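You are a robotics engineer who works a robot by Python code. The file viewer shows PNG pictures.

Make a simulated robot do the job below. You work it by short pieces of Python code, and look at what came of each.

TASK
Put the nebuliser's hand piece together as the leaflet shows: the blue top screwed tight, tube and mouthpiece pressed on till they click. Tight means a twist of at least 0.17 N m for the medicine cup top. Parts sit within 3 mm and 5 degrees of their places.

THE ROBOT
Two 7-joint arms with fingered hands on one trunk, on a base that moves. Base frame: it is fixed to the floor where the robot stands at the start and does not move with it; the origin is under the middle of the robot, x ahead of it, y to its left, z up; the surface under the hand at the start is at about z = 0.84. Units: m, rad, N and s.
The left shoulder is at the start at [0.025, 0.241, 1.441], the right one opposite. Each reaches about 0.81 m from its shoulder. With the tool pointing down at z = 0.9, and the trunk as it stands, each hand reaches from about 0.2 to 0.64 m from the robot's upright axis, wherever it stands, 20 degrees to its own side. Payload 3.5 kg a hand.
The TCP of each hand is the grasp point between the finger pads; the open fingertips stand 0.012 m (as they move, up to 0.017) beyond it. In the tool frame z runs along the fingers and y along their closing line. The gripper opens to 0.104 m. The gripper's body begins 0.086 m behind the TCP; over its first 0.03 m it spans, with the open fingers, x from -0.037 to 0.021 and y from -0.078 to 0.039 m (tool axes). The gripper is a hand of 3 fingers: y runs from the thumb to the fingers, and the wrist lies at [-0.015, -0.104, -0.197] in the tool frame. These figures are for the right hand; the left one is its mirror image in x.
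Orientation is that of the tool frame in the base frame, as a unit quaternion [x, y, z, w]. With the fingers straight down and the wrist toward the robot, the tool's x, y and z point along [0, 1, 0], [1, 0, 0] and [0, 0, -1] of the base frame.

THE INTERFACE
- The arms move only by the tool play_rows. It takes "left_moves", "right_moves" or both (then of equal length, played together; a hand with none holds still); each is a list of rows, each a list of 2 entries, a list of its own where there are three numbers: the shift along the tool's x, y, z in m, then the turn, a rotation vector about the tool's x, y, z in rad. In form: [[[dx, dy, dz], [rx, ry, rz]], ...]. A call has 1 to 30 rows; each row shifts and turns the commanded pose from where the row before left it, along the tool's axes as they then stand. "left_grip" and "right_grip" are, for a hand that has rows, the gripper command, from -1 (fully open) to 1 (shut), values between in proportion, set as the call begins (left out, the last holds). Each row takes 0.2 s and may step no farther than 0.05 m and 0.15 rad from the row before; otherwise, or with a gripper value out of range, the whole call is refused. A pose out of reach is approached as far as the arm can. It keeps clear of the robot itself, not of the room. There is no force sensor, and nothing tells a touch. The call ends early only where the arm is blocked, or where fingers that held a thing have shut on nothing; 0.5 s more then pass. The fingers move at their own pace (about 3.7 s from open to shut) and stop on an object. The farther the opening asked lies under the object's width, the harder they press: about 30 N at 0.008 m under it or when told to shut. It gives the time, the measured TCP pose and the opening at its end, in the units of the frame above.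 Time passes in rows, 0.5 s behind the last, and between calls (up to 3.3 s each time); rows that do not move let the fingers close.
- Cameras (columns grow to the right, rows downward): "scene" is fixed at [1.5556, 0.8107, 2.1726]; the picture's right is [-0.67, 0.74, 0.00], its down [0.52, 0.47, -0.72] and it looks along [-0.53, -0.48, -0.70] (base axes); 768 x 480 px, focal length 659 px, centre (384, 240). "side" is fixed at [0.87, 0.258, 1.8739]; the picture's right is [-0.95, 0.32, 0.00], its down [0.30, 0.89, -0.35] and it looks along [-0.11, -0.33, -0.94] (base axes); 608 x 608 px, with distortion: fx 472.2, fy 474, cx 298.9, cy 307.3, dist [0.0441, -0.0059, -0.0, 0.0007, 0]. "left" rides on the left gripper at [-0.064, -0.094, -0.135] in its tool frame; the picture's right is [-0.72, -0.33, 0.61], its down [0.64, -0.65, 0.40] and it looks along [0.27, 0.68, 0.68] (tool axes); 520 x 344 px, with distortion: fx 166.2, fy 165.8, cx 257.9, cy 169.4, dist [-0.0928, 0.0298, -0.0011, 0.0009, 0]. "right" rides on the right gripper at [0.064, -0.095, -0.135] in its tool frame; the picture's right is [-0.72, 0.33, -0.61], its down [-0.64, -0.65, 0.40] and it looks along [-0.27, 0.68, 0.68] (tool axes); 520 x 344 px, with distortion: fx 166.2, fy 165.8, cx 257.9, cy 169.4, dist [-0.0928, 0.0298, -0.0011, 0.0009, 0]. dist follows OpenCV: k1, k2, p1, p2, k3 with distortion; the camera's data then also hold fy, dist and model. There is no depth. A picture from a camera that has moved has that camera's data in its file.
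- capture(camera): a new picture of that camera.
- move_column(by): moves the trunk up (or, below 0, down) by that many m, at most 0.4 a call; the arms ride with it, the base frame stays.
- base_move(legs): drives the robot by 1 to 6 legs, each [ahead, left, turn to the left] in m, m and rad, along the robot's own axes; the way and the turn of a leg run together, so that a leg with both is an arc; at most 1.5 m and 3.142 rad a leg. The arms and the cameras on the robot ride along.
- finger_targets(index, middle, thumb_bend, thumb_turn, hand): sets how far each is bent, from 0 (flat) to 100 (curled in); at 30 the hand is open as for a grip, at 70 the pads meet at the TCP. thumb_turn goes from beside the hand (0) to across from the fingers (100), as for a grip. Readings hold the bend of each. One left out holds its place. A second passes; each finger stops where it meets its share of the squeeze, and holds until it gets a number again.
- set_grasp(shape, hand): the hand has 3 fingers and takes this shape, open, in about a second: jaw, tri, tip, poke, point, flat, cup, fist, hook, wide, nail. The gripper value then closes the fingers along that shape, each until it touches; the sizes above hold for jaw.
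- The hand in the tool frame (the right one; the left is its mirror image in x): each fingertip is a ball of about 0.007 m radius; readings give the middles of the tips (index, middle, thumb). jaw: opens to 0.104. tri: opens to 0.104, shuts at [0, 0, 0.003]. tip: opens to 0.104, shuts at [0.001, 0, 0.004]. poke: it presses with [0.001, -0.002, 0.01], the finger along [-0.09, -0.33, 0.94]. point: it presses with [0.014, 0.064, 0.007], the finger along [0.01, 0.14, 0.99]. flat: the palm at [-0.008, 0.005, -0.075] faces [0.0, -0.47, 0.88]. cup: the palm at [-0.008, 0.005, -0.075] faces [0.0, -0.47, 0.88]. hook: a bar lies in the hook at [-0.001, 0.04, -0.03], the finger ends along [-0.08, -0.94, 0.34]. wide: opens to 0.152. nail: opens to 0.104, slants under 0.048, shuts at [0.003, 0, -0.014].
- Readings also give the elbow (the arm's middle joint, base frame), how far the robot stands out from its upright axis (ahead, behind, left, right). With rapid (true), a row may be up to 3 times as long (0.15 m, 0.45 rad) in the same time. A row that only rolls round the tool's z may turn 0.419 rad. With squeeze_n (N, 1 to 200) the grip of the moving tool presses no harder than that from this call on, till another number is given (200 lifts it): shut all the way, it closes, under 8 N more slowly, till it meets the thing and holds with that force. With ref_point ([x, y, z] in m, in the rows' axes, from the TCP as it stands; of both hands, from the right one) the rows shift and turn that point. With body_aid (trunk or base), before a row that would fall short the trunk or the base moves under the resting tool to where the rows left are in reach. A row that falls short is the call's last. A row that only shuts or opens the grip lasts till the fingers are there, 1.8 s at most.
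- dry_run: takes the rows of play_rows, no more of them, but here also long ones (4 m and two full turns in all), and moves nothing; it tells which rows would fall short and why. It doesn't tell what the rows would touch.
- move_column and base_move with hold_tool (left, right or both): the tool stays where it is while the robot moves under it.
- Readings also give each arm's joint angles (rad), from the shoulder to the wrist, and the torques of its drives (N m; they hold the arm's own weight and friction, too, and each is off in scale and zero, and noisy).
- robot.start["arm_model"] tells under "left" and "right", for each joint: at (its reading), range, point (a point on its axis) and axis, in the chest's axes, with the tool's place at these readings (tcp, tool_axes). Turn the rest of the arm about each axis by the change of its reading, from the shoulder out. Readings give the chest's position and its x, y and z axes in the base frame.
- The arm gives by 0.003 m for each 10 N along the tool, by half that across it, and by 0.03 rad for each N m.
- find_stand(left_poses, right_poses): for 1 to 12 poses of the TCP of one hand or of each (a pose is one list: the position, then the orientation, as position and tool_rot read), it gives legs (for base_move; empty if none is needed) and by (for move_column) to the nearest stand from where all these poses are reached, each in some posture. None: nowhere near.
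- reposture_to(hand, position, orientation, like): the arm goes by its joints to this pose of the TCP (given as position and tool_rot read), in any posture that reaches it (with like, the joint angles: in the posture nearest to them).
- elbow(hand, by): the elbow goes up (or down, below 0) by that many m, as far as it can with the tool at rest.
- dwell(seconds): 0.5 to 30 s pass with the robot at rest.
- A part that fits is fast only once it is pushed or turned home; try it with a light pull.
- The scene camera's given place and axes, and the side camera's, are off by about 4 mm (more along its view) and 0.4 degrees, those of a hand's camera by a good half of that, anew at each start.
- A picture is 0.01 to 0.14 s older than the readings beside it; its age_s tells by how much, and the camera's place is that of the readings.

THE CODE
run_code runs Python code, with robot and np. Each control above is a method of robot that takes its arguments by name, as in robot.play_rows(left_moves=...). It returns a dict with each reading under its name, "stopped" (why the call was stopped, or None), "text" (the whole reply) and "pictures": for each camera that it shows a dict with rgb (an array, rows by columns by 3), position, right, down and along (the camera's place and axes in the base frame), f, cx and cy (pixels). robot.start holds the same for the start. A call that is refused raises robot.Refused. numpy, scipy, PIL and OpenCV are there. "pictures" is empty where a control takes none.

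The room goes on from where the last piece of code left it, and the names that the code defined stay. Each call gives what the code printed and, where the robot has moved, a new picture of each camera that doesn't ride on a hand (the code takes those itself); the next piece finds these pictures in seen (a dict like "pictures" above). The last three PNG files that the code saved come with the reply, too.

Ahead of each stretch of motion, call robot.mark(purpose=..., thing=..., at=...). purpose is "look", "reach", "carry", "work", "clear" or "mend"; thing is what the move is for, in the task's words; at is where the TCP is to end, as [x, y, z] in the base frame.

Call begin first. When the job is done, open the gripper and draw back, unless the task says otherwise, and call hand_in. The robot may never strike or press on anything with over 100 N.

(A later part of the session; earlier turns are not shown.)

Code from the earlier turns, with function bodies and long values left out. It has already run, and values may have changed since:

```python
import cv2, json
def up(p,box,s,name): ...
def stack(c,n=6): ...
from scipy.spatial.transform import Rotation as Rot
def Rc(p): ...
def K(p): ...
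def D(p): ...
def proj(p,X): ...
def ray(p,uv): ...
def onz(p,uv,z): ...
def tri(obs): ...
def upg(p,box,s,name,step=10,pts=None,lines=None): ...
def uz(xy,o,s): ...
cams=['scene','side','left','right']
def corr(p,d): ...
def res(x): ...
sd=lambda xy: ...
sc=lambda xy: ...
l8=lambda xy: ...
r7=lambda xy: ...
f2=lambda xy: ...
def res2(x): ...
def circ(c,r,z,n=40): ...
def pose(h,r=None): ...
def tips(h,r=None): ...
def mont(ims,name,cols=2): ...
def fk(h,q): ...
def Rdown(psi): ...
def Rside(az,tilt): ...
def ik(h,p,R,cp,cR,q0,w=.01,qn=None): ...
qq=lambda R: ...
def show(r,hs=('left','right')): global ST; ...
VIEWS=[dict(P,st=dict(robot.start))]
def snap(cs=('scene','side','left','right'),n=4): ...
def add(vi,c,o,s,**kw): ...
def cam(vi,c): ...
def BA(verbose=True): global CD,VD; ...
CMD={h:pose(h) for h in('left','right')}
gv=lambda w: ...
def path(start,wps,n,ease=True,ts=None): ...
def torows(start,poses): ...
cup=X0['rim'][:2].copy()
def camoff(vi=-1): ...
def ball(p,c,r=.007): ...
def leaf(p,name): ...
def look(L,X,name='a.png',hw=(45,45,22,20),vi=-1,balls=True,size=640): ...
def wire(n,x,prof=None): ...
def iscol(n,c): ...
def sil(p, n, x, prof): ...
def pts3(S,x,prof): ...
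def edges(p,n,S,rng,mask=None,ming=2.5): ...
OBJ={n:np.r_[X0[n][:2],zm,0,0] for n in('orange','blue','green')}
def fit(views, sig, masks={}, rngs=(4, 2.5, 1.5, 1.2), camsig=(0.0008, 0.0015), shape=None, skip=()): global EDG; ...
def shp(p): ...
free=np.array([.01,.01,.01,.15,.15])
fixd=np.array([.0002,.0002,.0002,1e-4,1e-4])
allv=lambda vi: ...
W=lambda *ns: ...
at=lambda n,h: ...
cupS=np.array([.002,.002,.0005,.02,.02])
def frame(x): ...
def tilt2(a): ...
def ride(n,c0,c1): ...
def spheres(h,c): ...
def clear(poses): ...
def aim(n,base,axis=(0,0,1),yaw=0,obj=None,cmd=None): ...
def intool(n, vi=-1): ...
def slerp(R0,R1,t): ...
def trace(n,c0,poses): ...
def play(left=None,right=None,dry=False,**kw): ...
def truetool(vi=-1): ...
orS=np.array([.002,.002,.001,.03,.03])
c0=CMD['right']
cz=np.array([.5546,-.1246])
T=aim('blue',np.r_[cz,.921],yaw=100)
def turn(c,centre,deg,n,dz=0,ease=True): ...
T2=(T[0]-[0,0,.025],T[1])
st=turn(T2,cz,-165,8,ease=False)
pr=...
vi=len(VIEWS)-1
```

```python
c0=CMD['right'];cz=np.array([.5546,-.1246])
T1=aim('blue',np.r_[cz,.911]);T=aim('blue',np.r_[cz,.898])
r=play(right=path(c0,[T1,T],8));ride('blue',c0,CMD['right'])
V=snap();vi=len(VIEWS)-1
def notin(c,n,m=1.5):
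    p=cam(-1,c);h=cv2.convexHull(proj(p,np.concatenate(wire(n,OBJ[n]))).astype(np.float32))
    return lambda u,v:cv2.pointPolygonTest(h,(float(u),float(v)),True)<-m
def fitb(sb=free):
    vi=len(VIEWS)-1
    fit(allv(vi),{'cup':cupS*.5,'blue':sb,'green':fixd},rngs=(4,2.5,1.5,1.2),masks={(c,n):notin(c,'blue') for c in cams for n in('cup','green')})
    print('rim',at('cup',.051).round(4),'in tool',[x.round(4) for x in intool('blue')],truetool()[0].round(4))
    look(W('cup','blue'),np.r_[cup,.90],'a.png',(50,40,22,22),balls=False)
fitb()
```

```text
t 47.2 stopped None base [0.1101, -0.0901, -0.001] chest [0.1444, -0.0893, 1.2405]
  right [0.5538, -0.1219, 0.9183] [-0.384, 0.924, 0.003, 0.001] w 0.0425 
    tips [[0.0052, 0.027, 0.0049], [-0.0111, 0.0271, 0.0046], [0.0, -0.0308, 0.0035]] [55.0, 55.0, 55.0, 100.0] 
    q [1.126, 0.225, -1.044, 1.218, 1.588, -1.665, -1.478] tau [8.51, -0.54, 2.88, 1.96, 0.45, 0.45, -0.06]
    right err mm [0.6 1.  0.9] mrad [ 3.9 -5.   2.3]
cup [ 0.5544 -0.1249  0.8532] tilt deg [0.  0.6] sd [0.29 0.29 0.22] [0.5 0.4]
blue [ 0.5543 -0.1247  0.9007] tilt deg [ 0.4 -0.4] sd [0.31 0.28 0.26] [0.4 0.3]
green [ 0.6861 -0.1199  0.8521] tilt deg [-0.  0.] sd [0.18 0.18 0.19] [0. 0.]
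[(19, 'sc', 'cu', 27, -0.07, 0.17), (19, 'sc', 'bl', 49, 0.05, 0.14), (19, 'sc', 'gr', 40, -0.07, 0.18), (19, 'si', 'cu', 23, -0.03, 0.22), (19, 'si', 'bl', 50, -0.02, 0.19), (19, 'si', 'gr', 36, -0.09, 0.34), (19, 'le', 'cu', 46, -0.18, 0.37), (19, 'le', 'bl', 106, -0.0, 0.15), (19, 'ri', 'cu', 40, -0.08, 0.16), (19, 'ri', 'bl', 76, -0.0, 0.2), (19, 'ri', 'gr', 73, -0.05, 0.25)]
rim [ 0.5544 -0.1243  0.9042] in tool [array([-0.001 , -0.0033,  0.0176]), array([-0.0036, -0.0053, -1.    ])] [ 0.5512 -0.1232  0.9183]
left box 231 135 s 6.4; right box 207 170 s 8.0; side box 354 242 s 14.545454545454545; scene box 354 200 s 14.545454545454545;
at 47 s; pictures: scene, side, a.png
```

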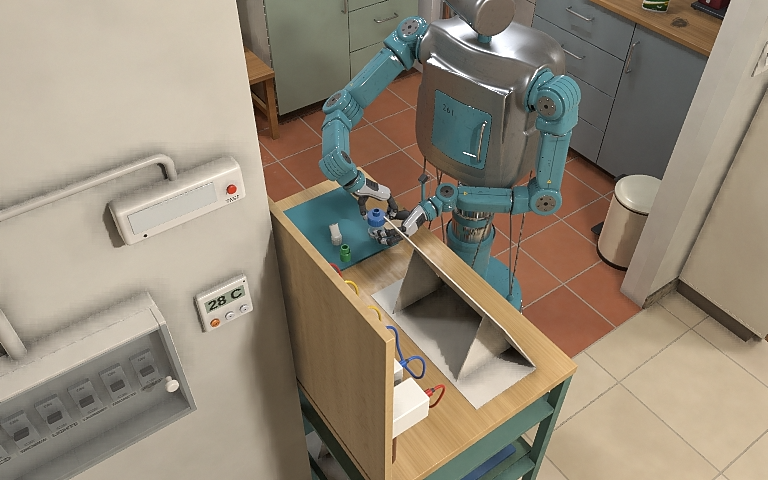

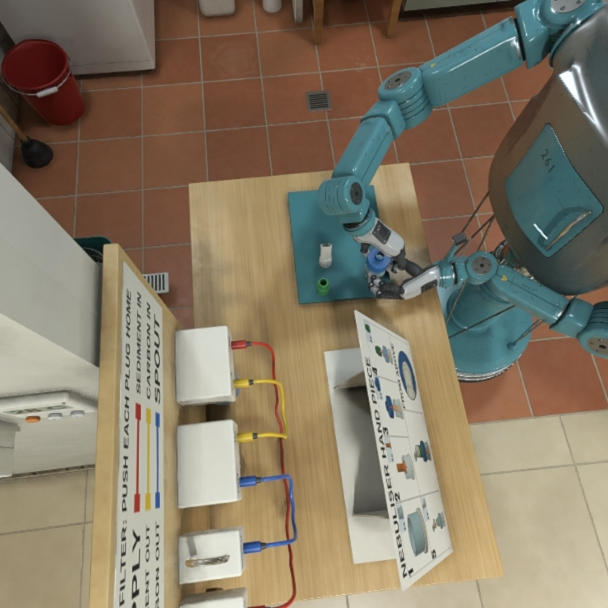

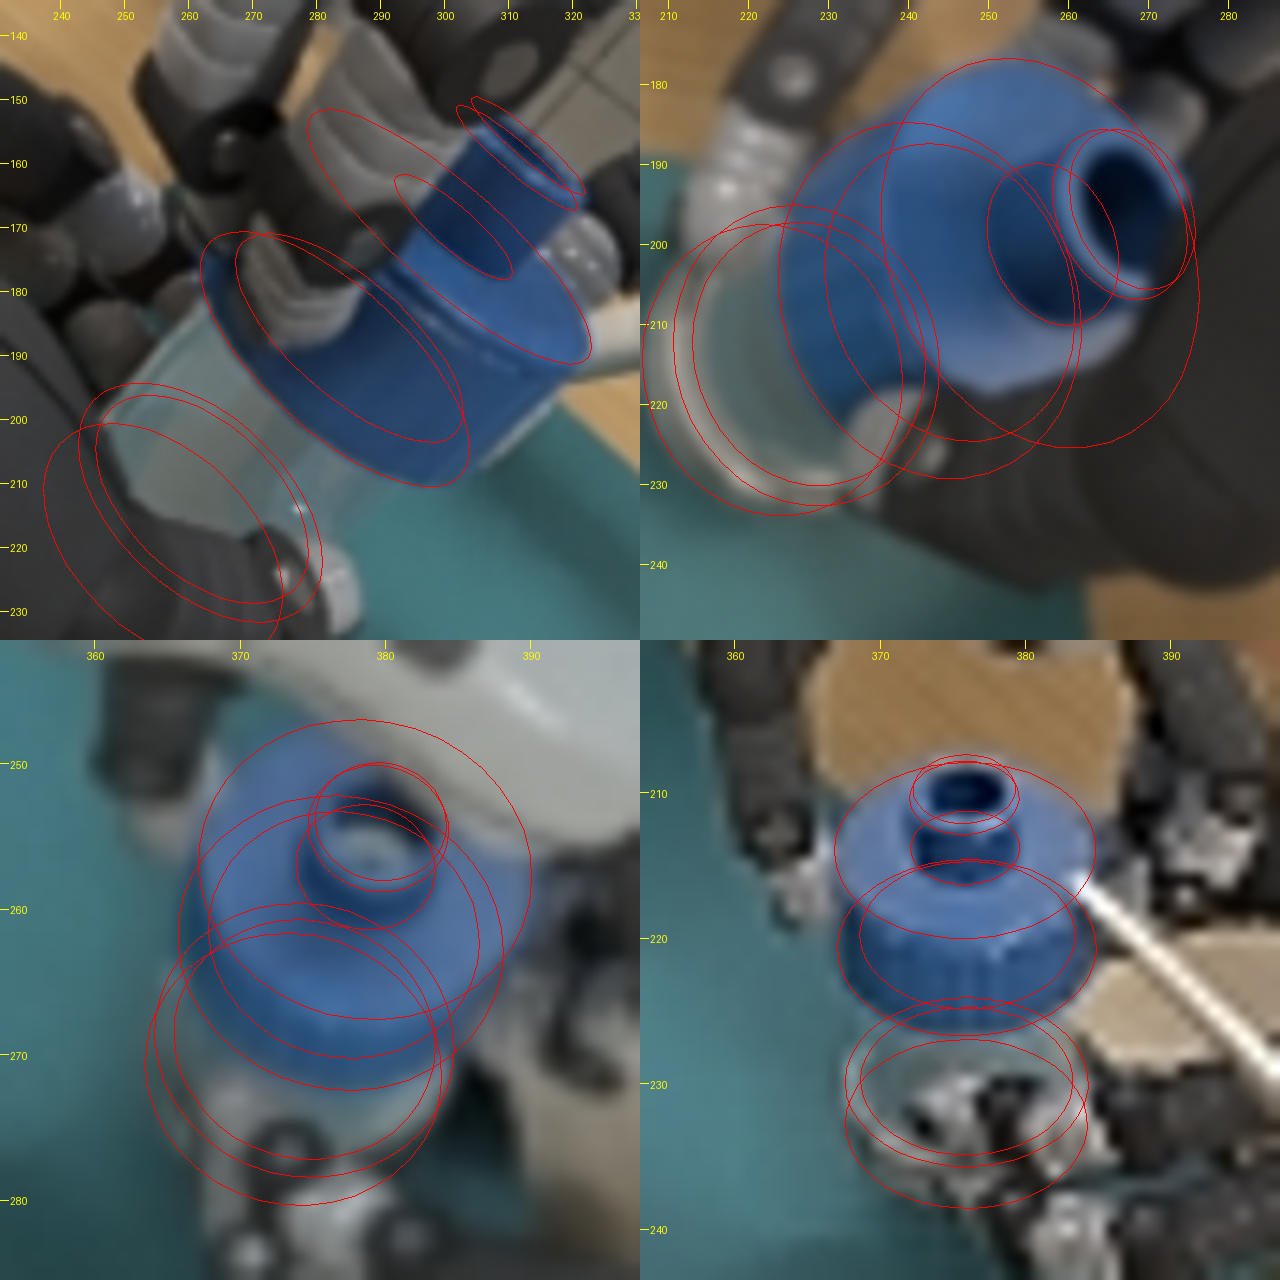

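```python
c0=CMD['right'];e=np.array([-.0008,-.0018,.004]);ctr=c0[0]+c0[1]@e
robot.mark(purpose='work',thing='blue medicine cup top',at=[.5546,-.1246,.913])
st=turn(c0,ctr,-160,21,dz=-.001);print(np.linalg.norm(np.array(torows(c0,st)),axis=2).max(0))
r=play(right=st,right_grip=1,squeeze_n=10);show(r,['left'])
V=snap();fitb(np.array([.003,.003,.004,.05,.05]))
```

```text
[0.00028443 0.14394459]
t 51.9 stopped None base [0.1102, -0.0901, -0.001] chest [0.1444, -0.0894, 1.2408]
  right [0.5562, -0.1221, 0.9174] [0.843, 0.538, 0.004, 0.002] w 0.0426 
    tips [[0.0052, 0.027, 0.0049], [-0.011, 0.0277, 0.0045], [-0.0015, -0.0306, 0.003]] [54.0, 54.0, 53.0, 100.0] 
    q [0.681, 0.052, -0.962, 1.857, -0.152, -2.005, 1.267] tau [6.07, -3.81, 1.65, 1.97, -0.12, 0.07, -0.09]
    right err mm [-0.8  1.5  1. ] mrad [ 1.3 -2.9  1.6]
t 51.9 stopped None base [0.1102, -0.0901, -0.001] chest [0.1444, -0.0894, 1.2408]
  left [0.5556, -0.1178, 0.874] [0.333, 0.715, -0.262, 0.556] w 0.0334 
    tips [[-0.0053, 0.0196, 0.0043], [0.0105, 0.0228, 0.0026], [-0.0004, -0.0294, 0.0036]] [60.0, 58.0, 55.0, 100.0] 
    q [0.089, 0.176, -0.902, 1.721, -1.162, -0.721, 2.758] tau [4.51, -2.06, 1.15, 5.21, -0.66, 0.23, 0.01]
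cup [ 0.554  -0.1251  0.8533] tilt deg [0.1 0.7] sd [0.31 0.28 0.22] [0.5 0.4]
blue [ 0.5542 -0.1258  0.8982] tilt deg [-0.2  0.4] sd [0.3  0.28 0.3 ] [0.4 0.3]
green [ 0.6861 -0.1198  0.852 ] tilt deg [-0.  0.] sd [0.18 0.18 0.19] [0. 0.]
[(20, 'sc', 'cu', 27, -0.06, 0.19), (20, 'sc', 'bl', 47, 0.12, 0.2), (20, 'sc', 'gr', 39, -0.18, 0.24), (20, 'si', 'cu', 25, -0.03, 0.24), (20, 'si', 'bl', 48, 0.04, 0.23), (20, 'si', 'gr', 37, -0.23, 0.32), (20, 'le', 'cu', 57, 0.09, 0.37), (20, 'le', 'bl', 108, 0.02, 0.14), (20, 'ri', 'cu', 49, -0.06, 0.35), (20, 'ri', 'bl', 72, -0.03, 0.16), (20, 'ri', 'gr', 70, 0.26, 0.3)]
rim [ 0.5541 -0.1245  0.9043] in tool [array([-0.0022, -0.0019,  0.0199]), array([ 0.008 ,  0.0014, -1.    ])] [ 0.5568 -0.1245  0.9181]
left box 231 134 s 6.4; right box 202 161 s 8.0; side box 354 242 s 14.545454545454545; scene box 354 200 s 14.545454545454545;
at 52 s; pictures: scene, side, a.png
```

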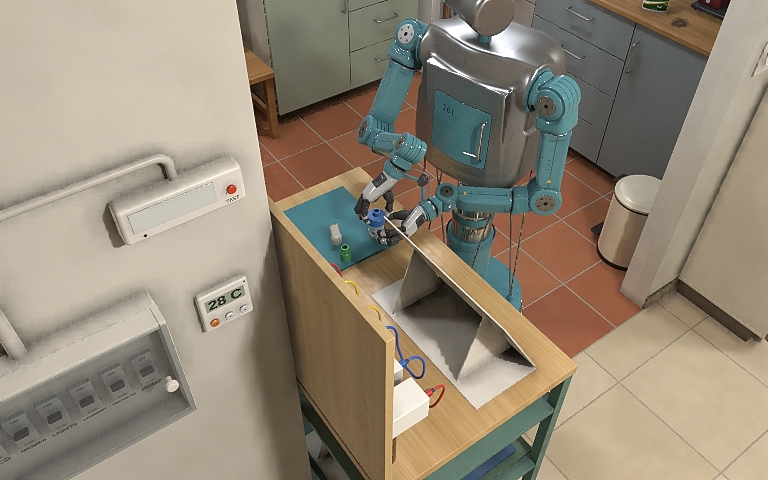

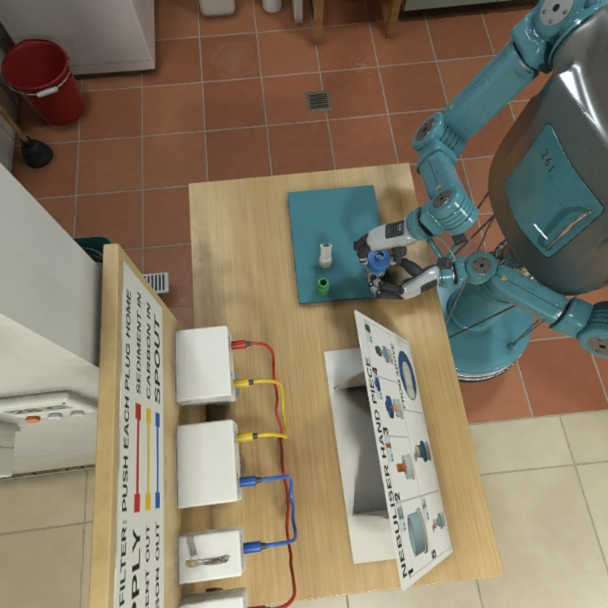

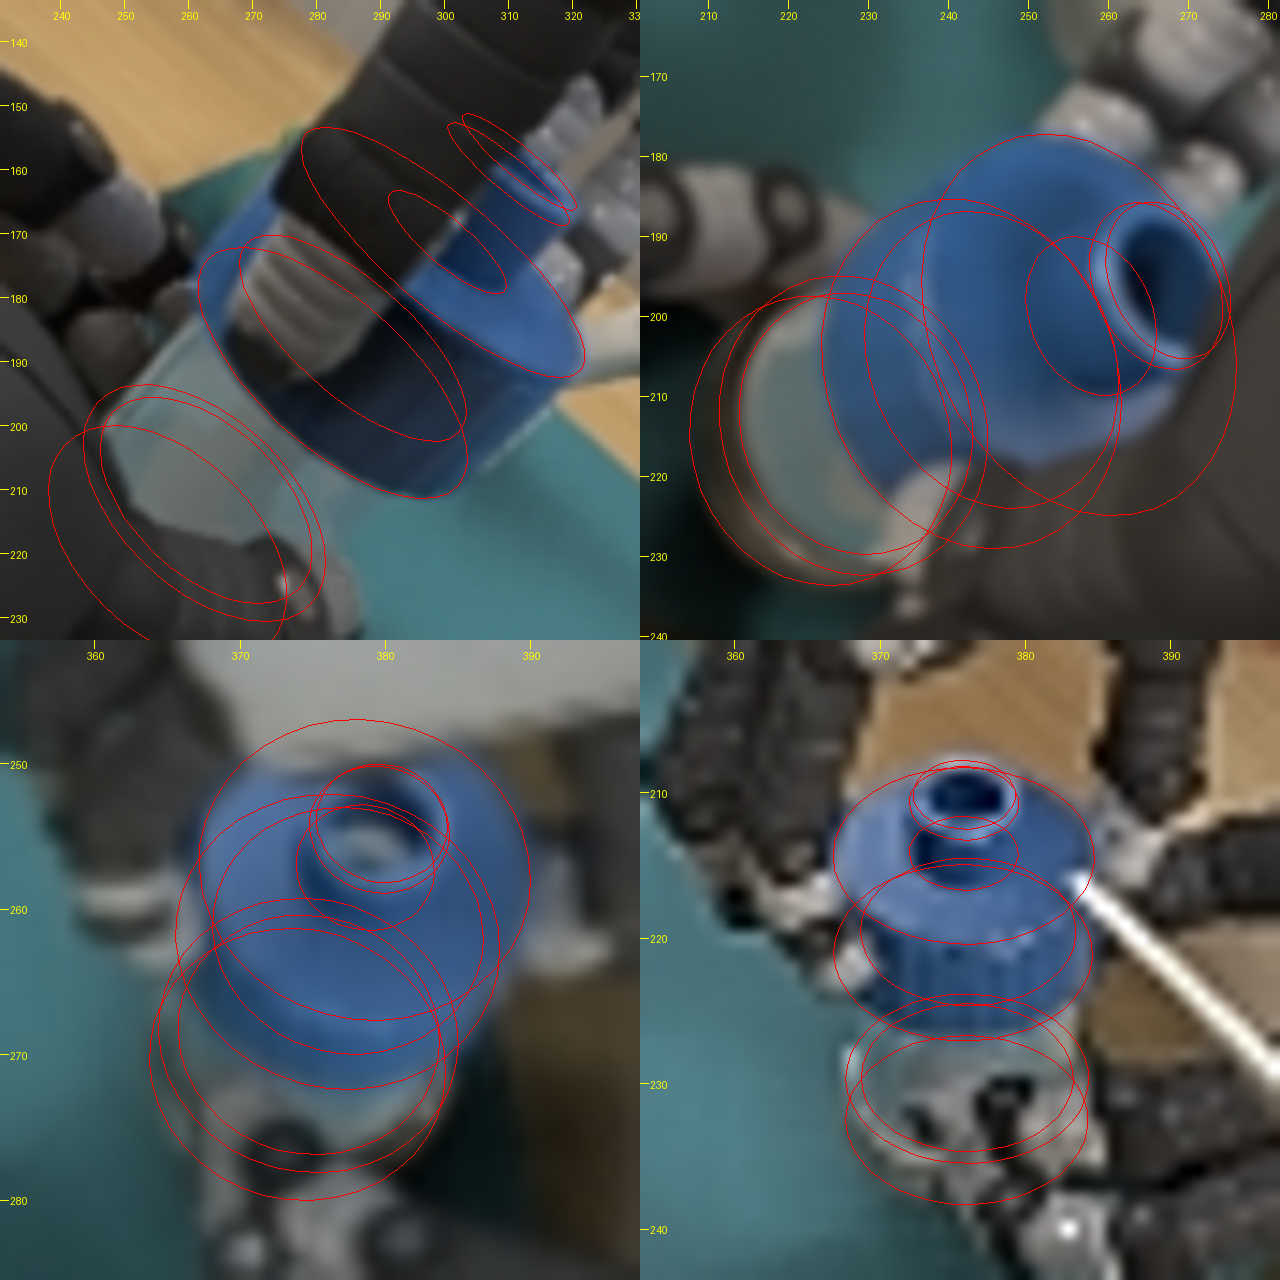

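```python
print(ctr)
def yawof(R): return np.degrees(np.arctan2(R[1,1],R[0,1]))
def windback(z,psi1=135,n=12):
    c0=CMD['right'];p0_=yawof(c0[1])
    r=play(right=[c0],right_grip=gv(.064),quiet=True)
    if r['stopped']:return r
    v=np.ones(n);v[0]=v[-1]=.4;v[1]=v[-2]=.8;ps=p0_+(psi1-p0_)*np.cumsum(v)/v.sum()
    o=np.r_[ctr[:2],z];poses=[(o,Rdown(a)) for a in ps]
    poses[-1]=(o-Rdown(psi1)@np.array([-.0008,-.0015,0]),Rdown(psi1))
    return play(right=poses)
r=windback(.9155)
V=snap();fitb(np.array([.003,.003,.004,.05,.05]))
```

```text
[ 0.55504119 -0.12360747  0.9133709 ]
t 53.2 stopped None base [0.1102, -0.0901, -0.001] chest [0.1446, -0.0893, 1.2408]
    right err mm [ 0.2 -0.3 -2. ] mrad [-1.4 -2.3 -1.2]
t 56.2 stopped None base [0.1102, -0.0901, -0.001] chest [0.1445, -0.0894, 1.2412]
  right [0.5532, -0.1233, 0.9145] [-0.383, 0.924, 0.0, 0.001] w 0.064 
    tips [[0.0063, 0.0387, 0.0034], [-0.0113, 0.0387, 0.0049], [0.0001, -0.0403, 0.0029]] [46.0, 46.0, 45.0, 99.0] 
    q [1.131, 0.232, -1.07, 1.213, 1.599, -1.644, -1.485] tau [10.43, -0.91, 3.48, 2.14, 0.74, 0.02, -0.09]
    right err mm [-0.2 -0.2 -1. ] mrad [ 0.8 -1.8  0.5]
cup [ 0.5536 -0.1259  0.8531] tilt deg [0.1 1.1] sd [0.29 0.29 0.22] [0.5 0.5]
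blue [ 0.5538 -0.1256  0.8992] tilt deg [ 0.  -0.3] sd [0.32 0.29 0.27] [0.4 0.4]
green [ 0.6862 -0.1198  0.8521] tilt deg [-0.  0.] sd [0.18 0.18 0.19] [0. 0.]
[(21, 'sc', 'cu', 29, -0.08, 0.2), (21, 'sc', 'bl', 50, 0.03, 0.19), (21, 'sc', 'gr', 40, -0.1, 0.17), (21, 'si', 'cu', 22, 0.08, 0.21), (21, 'si', 'bl', 47, 0.03, 0.15), (21, 'si', 'gr', 37, -0.13, 0.28), (21, 'le', 'cu', 42, -0.07, 0.56), (21, 'le', 'bl', 94, 0.03, 0.2), (21, 'ri', 'cu', 46, 0.0, 0.18), (21, 'ri', 'bl', 79, -0.02, 0.13), (21, 'ri', 'gr', 72, -0.02, 0.33)]
rim [ 0.5537 -0.125   0.9041] in tool [array([-0.0008, -0.0021,  0.0156]), array([ 7.0e-04, -4.7e-03, -1.0e+00])] [ 0.5518 -0.1246  0.9148]
left box 230 135 s 6.4; right box 210 168 s 8.0; side box 354 242 s 14.545454545454545; scene box 354 200 s 14.545454545454545;
at 56 s; pictures: scene, side, a.png
```

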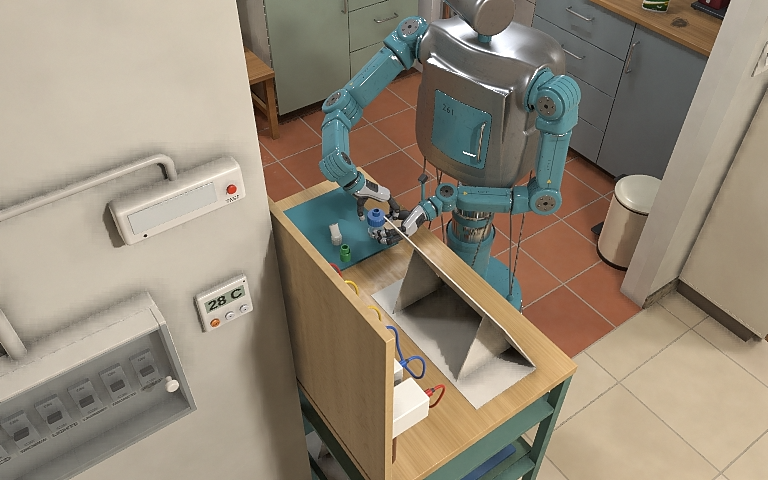

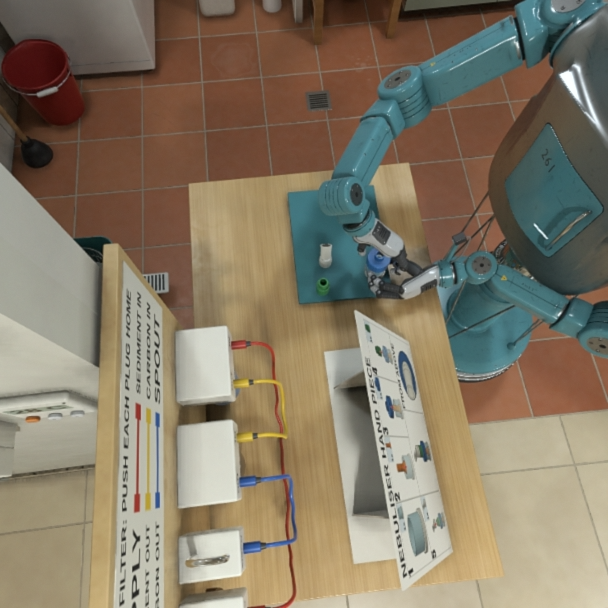

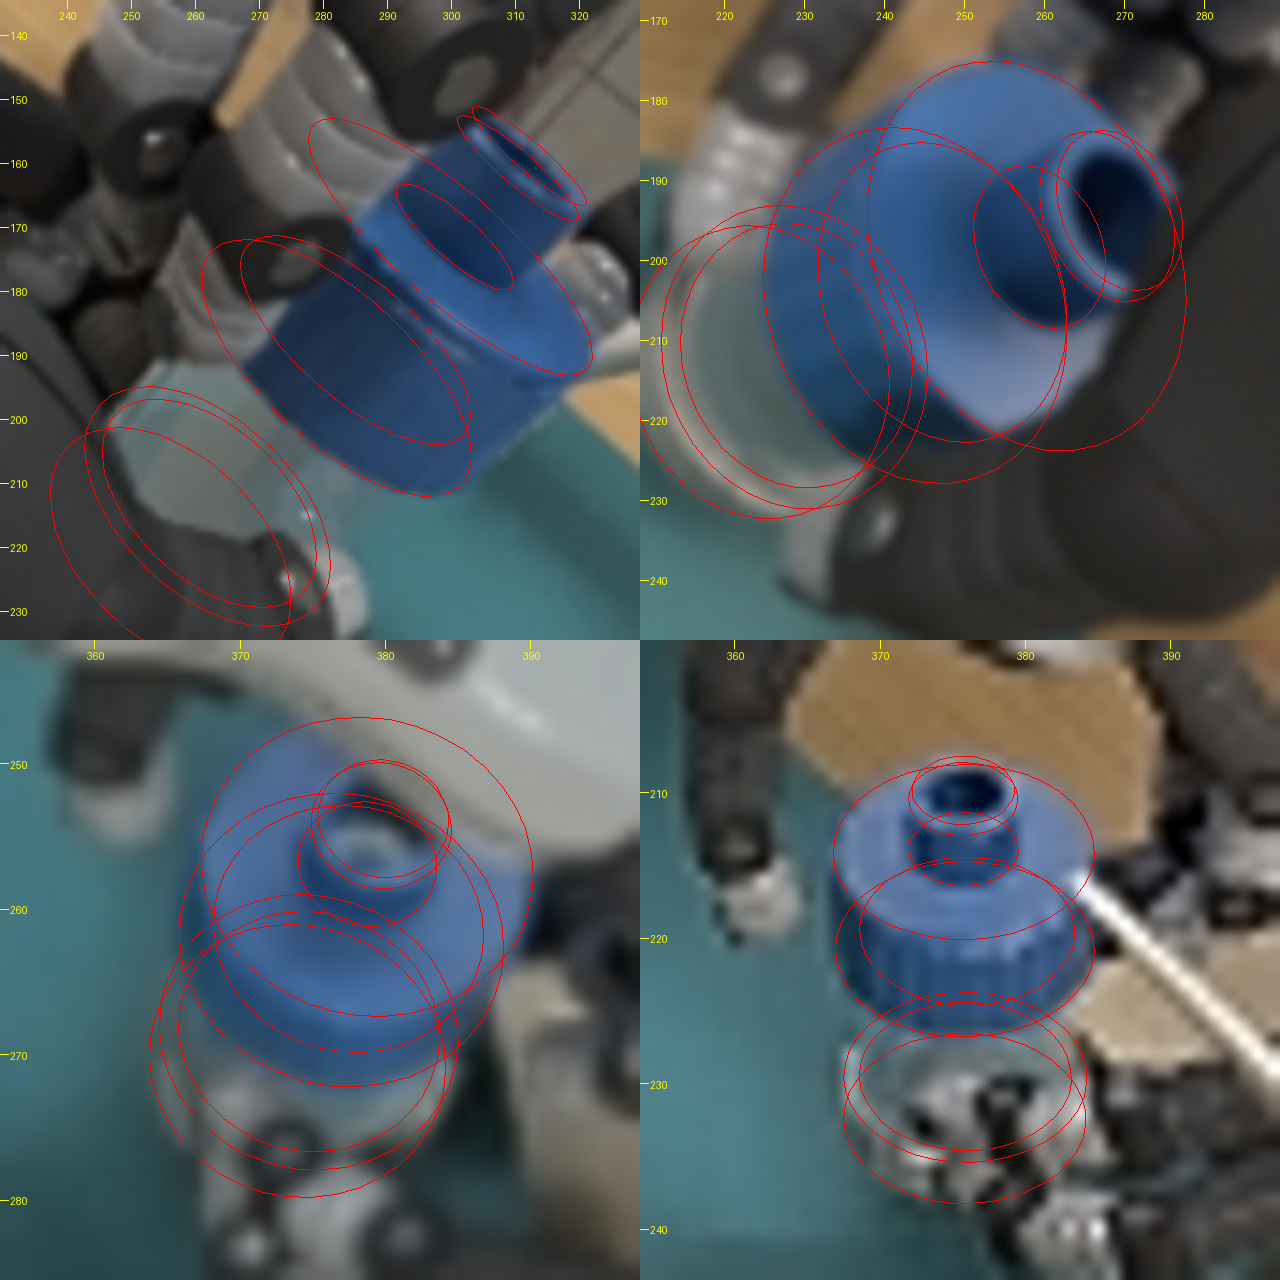

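```python
ctr=np.array([.5546,-.1241,0])
def stroke(deg=160,n=18,dz=-.0025,sq=10):
    c0=CMD['right']
    r=play(right=[c0],right_grip=1,squeeze_n=sq)
    if r['stopped']:return r
    c1=(np.r_[ctr[:2],c0[0][2]]-c0[1]@np.array([-.0008,-.0016,0]),c0[1])
    st=turn(c1,ctr,-deg,n,dz=dz)
    r=play(right=st);show(r,['left']);return r
r=stroke(n=21)
V=snap();fitb(np.array([.003,.003,.004,.05,.05]))
```

```text
t 57.7 stopped None base [0.1102, -0.0901, -0.001] chest [0.1445, -0.0893, 1.2412]
  right [0.5532, -0.1233, 0.9146] [-0.383, 0.924, 0.001, 0.002] w 0.0437 
    tips [[0.0057, 0.0284, 0.0047], [-0.0107, 0.0281, 0.0039], [0.0001, -0.0312, 0.003]] [54.0, 54.0, 52.0, 100.0] 
    q [1.131, 0.232, -1.07, 1.213, 1.599, -1.644, -1.485] tau [10.47, -0.74, 3.75, 1.83, 0.66, -0.11, -0.03]
    right err mm [-0.2 -0.2 -0.9] mrad [ 3.4 -2.9  0.5]
t 62.2 stopped None base [0.1101, -0.0901, -0.001] chest [0.1446, -0.0892, 1.2409]
  right [0.5563, -0.1237, 0.9124] [0.843, 0.537, 0.003, -0.001] w 0.0424 
    tips [[0.0057, 0.0284, 0.0047], [-0.0107, 0.0281, 0.0039], [0.0012, -0.0307, 0.0032]] [54.0, 54.0, 53.0, 100.0] 
    q [0.693, 0.073, -0.984, 1.859, -0.119, -1.998, 1.304] tau [6.64, -3.81, 2.41, 2.67, -0.59, -0.29, -0.09]
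    right err mm [-0.1  0.4 -0.6] mrad [ 4.9 -4.  -0.1]
t 62.2 stopped None base [0.1101, -0.0901, -0.001] chest [0.1446, -0.0892, 1.2409]
  left [0.5553, -0.1178, 0.8741] [0.332, 0.716, -0.262, 0.555] w 0.0329 
    tips [[-0.0053, 0.0196, 0.0043], [0.0105, 0.0228, 0.0026], [0.0002, -0.0308, 0.0028]] [60.0, 59.0, 55.0, 100.0] 
    q [0.087, 0.176, -0.904, 1.721, -1.162, -0.721, 2.758] tau [4.28, -1.6, 2.29, 4.69, -0.62, -0.1, 0.0]
cup [ 0.553  -0.1258  0.8531] tilt deg [0.2 0.7] sd [0.31 0.28 0.23] [0.5 0.4]
blue [ 0.5536 -0.1256  0.8975] tilt deg [-0.7 -1.8] sd [0.3  0.28 0.31] [0.5 0.4]
green [ 0.6862 -0.1198  0.8521] tilt deg [-0.  0.] sd [0.18 0.18 0.19] [0. 0.]
[(22, 'sc', 'cu', 30, -0.08, 0.24), (22, 'sc', 'bl', 47, 0.01, 0.15), (22, 'sc', 'gr', 37, -0.07, 0.16), (22, 'si', 'cu', 26, 0.0, 0.21), (22, 'si', 'bl', 48, 0.05, 0.22), (22, 'si', 'gr', 37, -0.15, 0.24), (22, 'le', 'cu', 47, 0.18, 0.3), (22, 'le', 'bl', 96, -0.04, 0.17), (22, 'ri', 'cu', 49, -0.12, 0.21), (22, 'ri', 'bl', 71, -0.01, 0.18), (22, 'ri', 'gr', 71, 0.19, 0.28)]
rim [ 0.5532 -0.1252  0.9041] in tool [array([-0.0009, -0.002 ,  0.016 ]), array([-0.0284,  0.004 , -0.9996])] [ 0.5558 -0.1256  0.9135]
left box 231 134 s 6.4; right box 203 159 s 8.0; side box 354 242 s 14.545454545454545; scene box 354 200 s 14.545454545454545;
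at 62 s; pictures: scene, side, a.png
```

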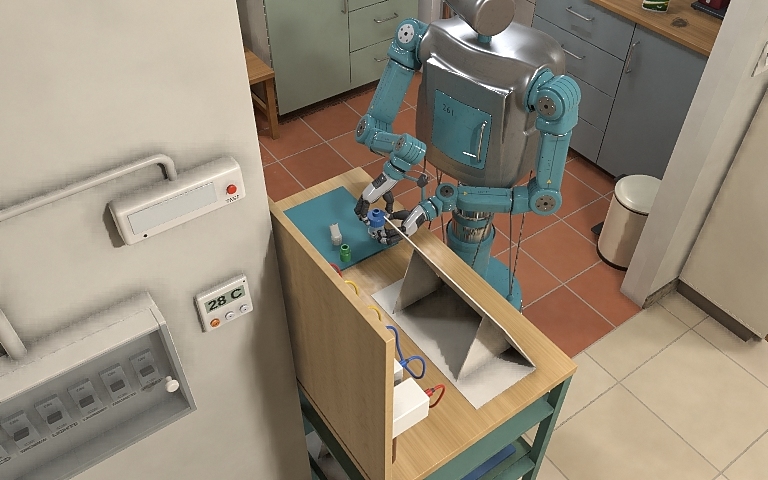

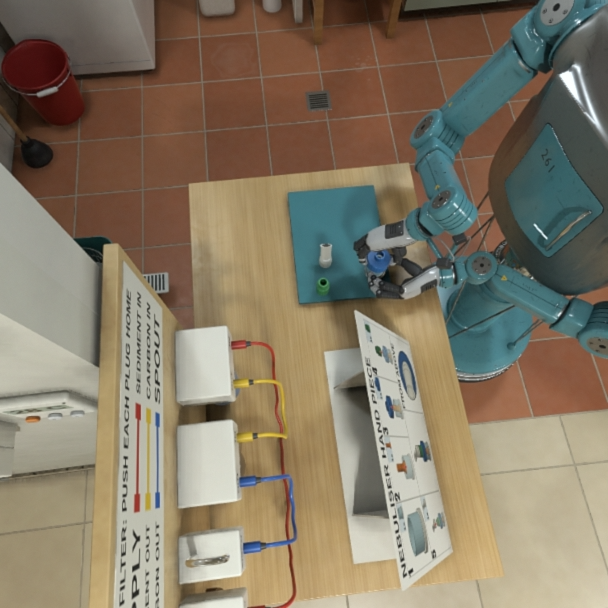

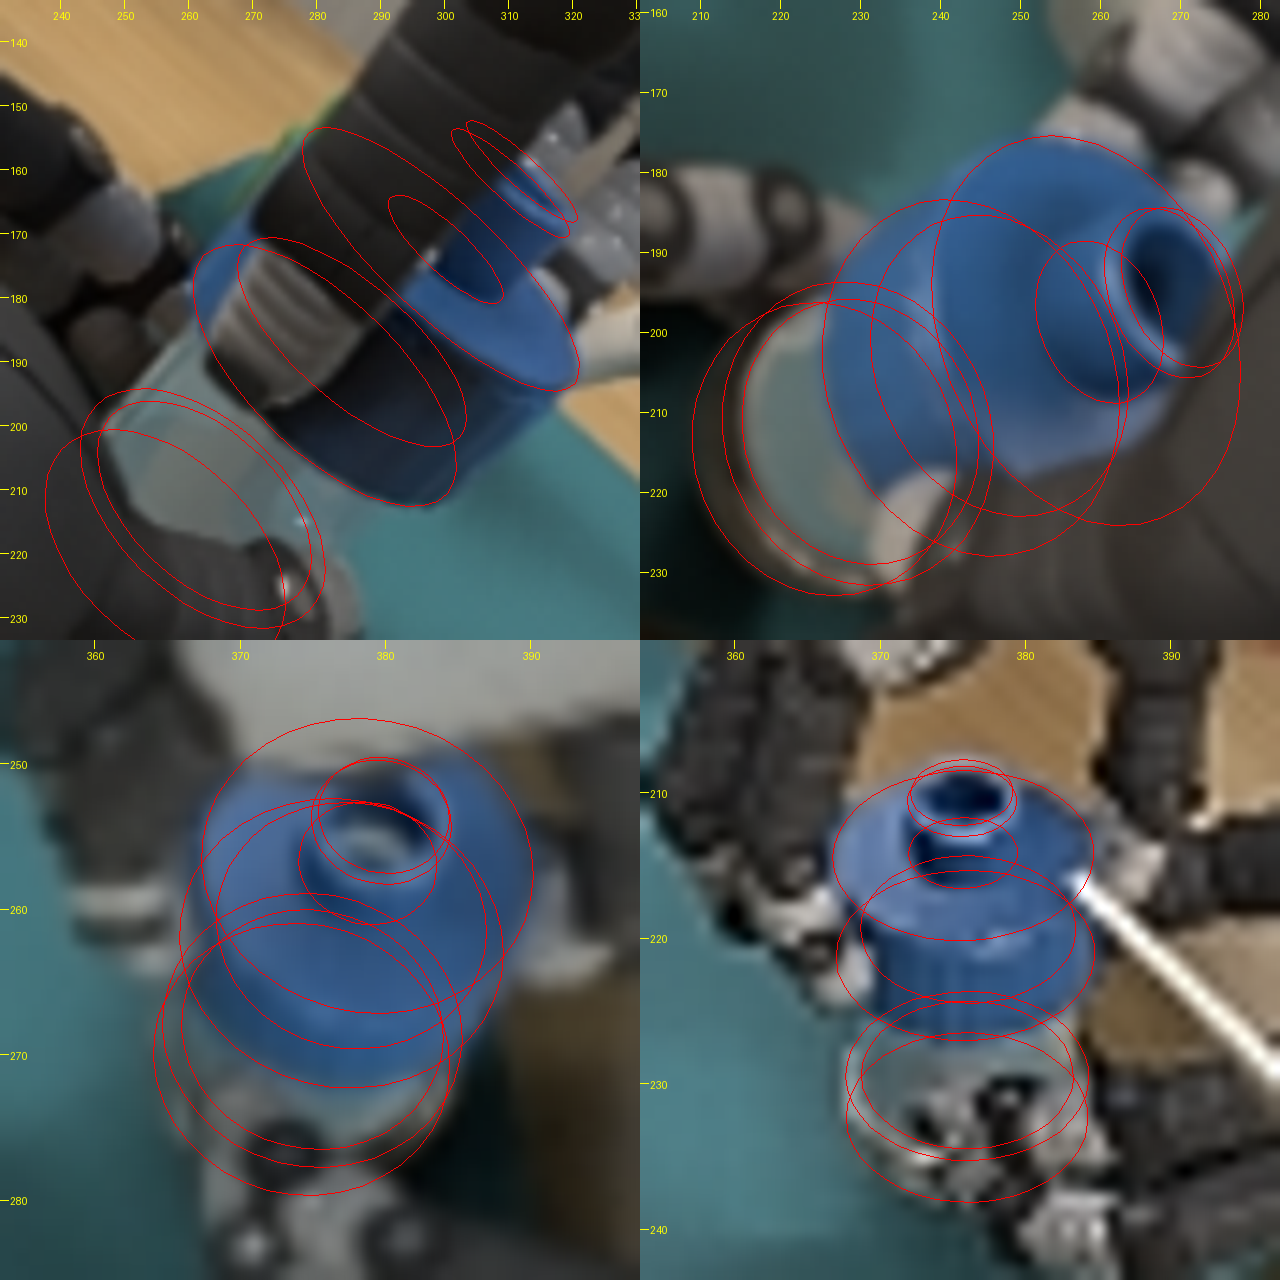

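```python
r=windback(.9148)
V=snap();fitb(np.array([.003,.003,.004,.05,.05]))
```

```text
t 63.6 stopped None base [0.1102, -0.0901, -0.001] chest [0.1446, -0.0893, 1.2409]
    right err mm [-0.5  0.1 -0.8] mrad [ 3.8 -2.3  1.6]
t 66.6 stopped None base [0.1102, -0.0901, -0.001] chest [0.1446, -0.0893, 1.241]
  right [0.5536, -0.1238, 0.9136] [-0.382, 0.924, 0.001, 0.002] w 0.0641 
    tips [[0.0064, 0.039, 0.0038], [-0.0116, 0.0394, 0.0038], [-0.0003, -0.0405, 0.0031]] [45.0, 45.0, 46.0, 99.0] 
    q [1.141, 0.239, -1.093, 1.216, 1.618, -1.627, -1.484] tau [10.45, -1.33, 3.98, 1.97, 0.77, -0.07, -0.07]
    right err mm [ 0.6 -0.2 -1.2] mrad [ 3.4 -2.9 -1.4]
cup [ 0.5529 -0.1259  0.8531] tilt deg [0.3 0.7] sd [0.29 0.29 0.22] [0.5 0.5]
blue [ 0.5539 -0.1251  0.8975] tilt deg [0.6 0.6] sd [0.32 0.28 0.27] [0.4 0.4]
green [ 0.6862 -0.1198  0.8522] tilt deg [-0.  0.] sd [0.18 0.18 0.19] [0. 0.]
[(23, 'sc', 'cu', 25, -0.13, 0.24), (23, 'sc', 'bl', 49, 0.07, 0.13), (23, 'sc', 'gr', 40, -0.11, 0.17), (23, 'si', 'cu', 27, -0.0, 0.3), (23, 'si', 'bl', 47, -0.01, 0.12), (23, 'si', 'gr', 38, -0.23, 0.28), (23, 'le', 'cu', 40, -0.03, 0.55), (23, 'le', 'bl', 99, -0.01, 0.16), (23, 'ri', 'cu', 48, 0.06, 0.25), (23, 'ri', 'bl', 81, -0.01, 0.21), (23, 'ri', 'gr', 65, -0.08, 0.28)]
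rim [ 0.5532 -0.1253  0.9041] in tool [array([-0.0009, -0.003 ,  0.0162]), array([-0.0205,  0.0016, -0.9998])] [ 0.5511 -0.1237  0.9137]
left box 231 135 s 6.4; right box 210 169 s 8.0; side box 354 242 s 14.545454545454545; scene box 354 200 s 14.545454545454545;
at 67 s; pictures: scene, side, a.png
```

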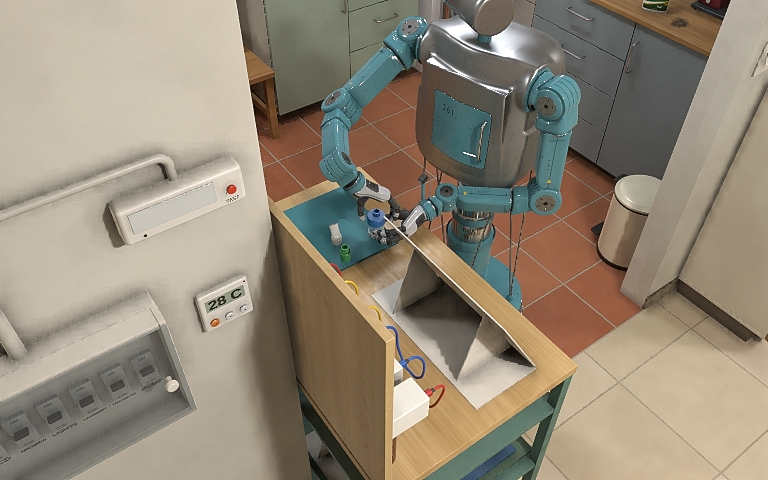

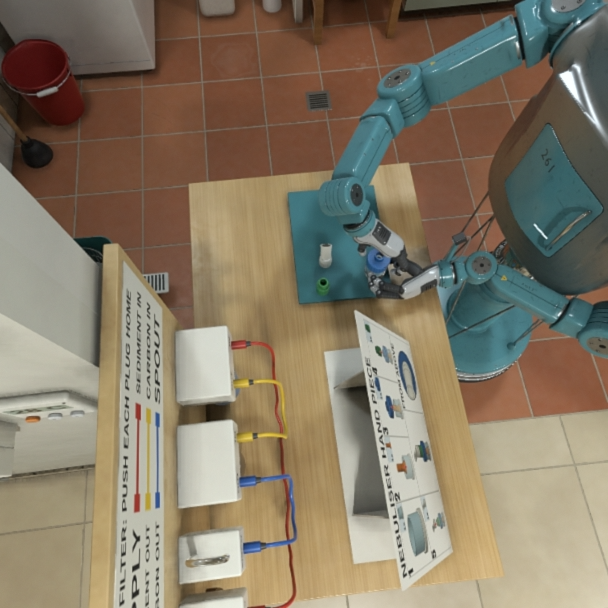

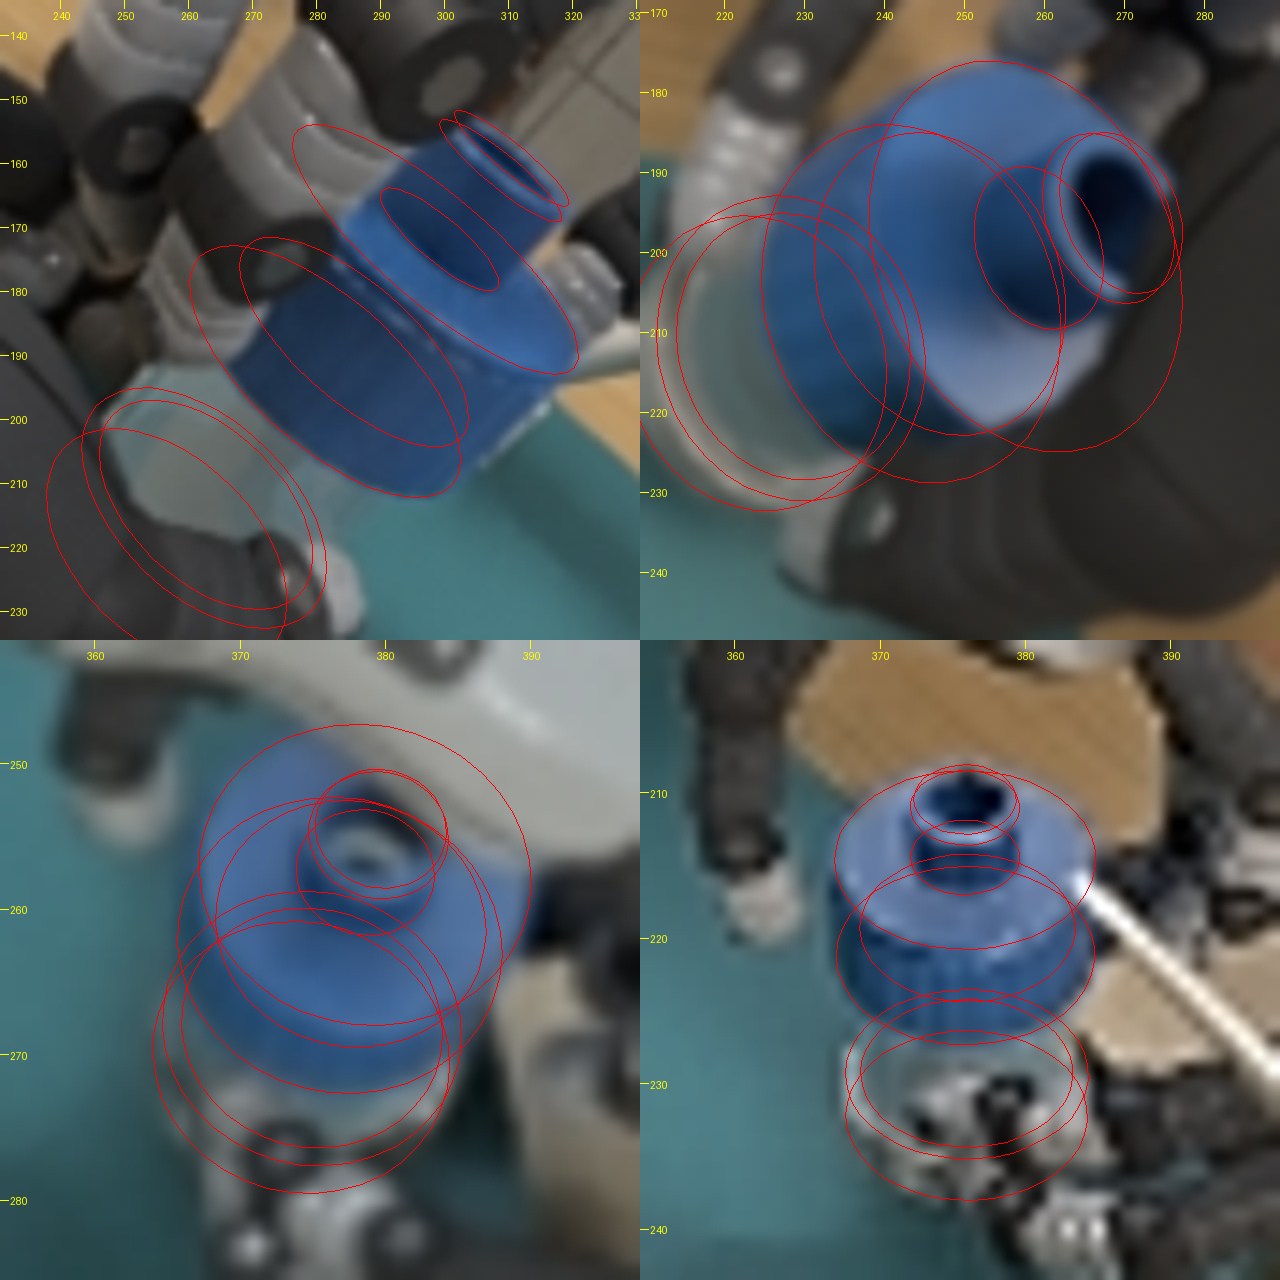

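```python
r=stroke(n=21)
V=snap();fitb(np.array([.003,.003,.004,.05,.05]))
```

```text
t 68.4 stopped None base [0.1102, -0.0901, -0.001] chest [0.1446, -0.0893, 1.2409]
  right [0.5534, -0.1239, 0.9132] [-0.382, 0.924, 0.001, 0.002] w 0.043 
    tips [[0.0059, 0.0271, 0.0044], [-0.0116, 0.0264, 0.0046], [0.0002, -0.0318, 0.0028]] [55.0, 55.0, 53.0, 100.0] 
    q [1.141, 0.239, -1.093, 1.218, 1.618, -1.627, -1.484] tau [10.59, -0.59, 3.99, 1.92, 0.7, 0.15, -0.07]
    right err mm [ 0.4 -0.3 -1.6] mrad [ 3.4 -2.9 -1.4]
t 73.1 stopped None base [0.1102, -0.0901, -0.001] chest [0.1445, -0.0894, 1.241]
  right [0.5563, -0.1232, 0.9115] [0.844, 0.536, 0.001, 0.0] w 0.0421 
    tips [[0.0059, 0.0271, 0.0044], [-0.0116, 0.0264, 0.0046], [0.0002, -0.0318, 0.0028]] [55.0, 55.0, 54.0, 100.0] 
    q [0.714, 0.084, -1.005, 1.85, -0.091, -2.002, 1.332] tau [6.2, -3.5, 1.95, 2.46, -0.26, 0.24, -0.02]
    right err mm [-0.1  0.9 -0.8] mrad [ 1.1 -1.7 -2.8]
t 73.1 stopped None base [0.1102, -0.0901, -0.001] chest [0.1445, -0.0894, 1.241]
  left [0.5551, -0.1174, 0.8741] [0.332, 0.716, -0.262, 0.555] w 0.0334 
    tips [[-0.0053, 0.0196, 0.0043], [0.0104, 0.0231, 0.0024], [0.0002, -0.0309, 0.0032]] [60.0, 59.0, 54.0, 100.0] 
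    q [0.087, 0.178, -0.902, 1.723, -1.161, -0.721, 2.756] tau [4.77, -2.12, 1.77, 4.63, -0.68, 0.21, -0.01]
cup [ 0.5523 -0.1255  0.853 ] tilt deg [0.2 1. ] sd [0.33 0.28 0.23] [0.5 0.4]
blue [ 0.5529 -0.1246  0.8967] tilt deg [ 0.9 -1.2] sd [0.3  0.28 0.32] [0.5 0.3]
green [ 0.6862 -0.1198  0.8522] tilt deg [-0.  0.] sd [0.18 0.18 0.19] [0. 0.]
[(24, 'sc', 'cu', 25, 0.01, 0.23), (24, 'sc', 'bl', 44, 0.08, 0.19), (24, 'sc', 'gr', 37, -0.01, 0.19), (24, 'si', 'cu', 20, 0.1, 0.4), (24, 'si', 'bl', 46, 0.05, 0.16), (24, 'si', 'gr', 35, -0.18, 0.25), (24, 'le', 'cu', 45, -0.16, 0.34), (24, 'le', 'bl', 96, -0.04, 0.15), (24, 'ri', 'cu', 44, 0.02, 0.17), (24, 'ri', 'bl', 71, -0.06, 0.19), (24, 'ri', 'gr', 70, 0.18, 0.33)]
rim [ 0.5525 -0.1246  0.904 ] in tool [array([-0.0008, -0.0029,  0.0167]), array([-0.0106,  0.0223, -0.9997])] [ 0.5558 -0.1251  0.9134]
left box 231 135 s 6.4; right box 204 159 s 8.0; side box 354 242 s 14.545454545454545; scene box 354 200 s 14.545454545454545;
at 73 s; pictures: scene, side, a.png
```

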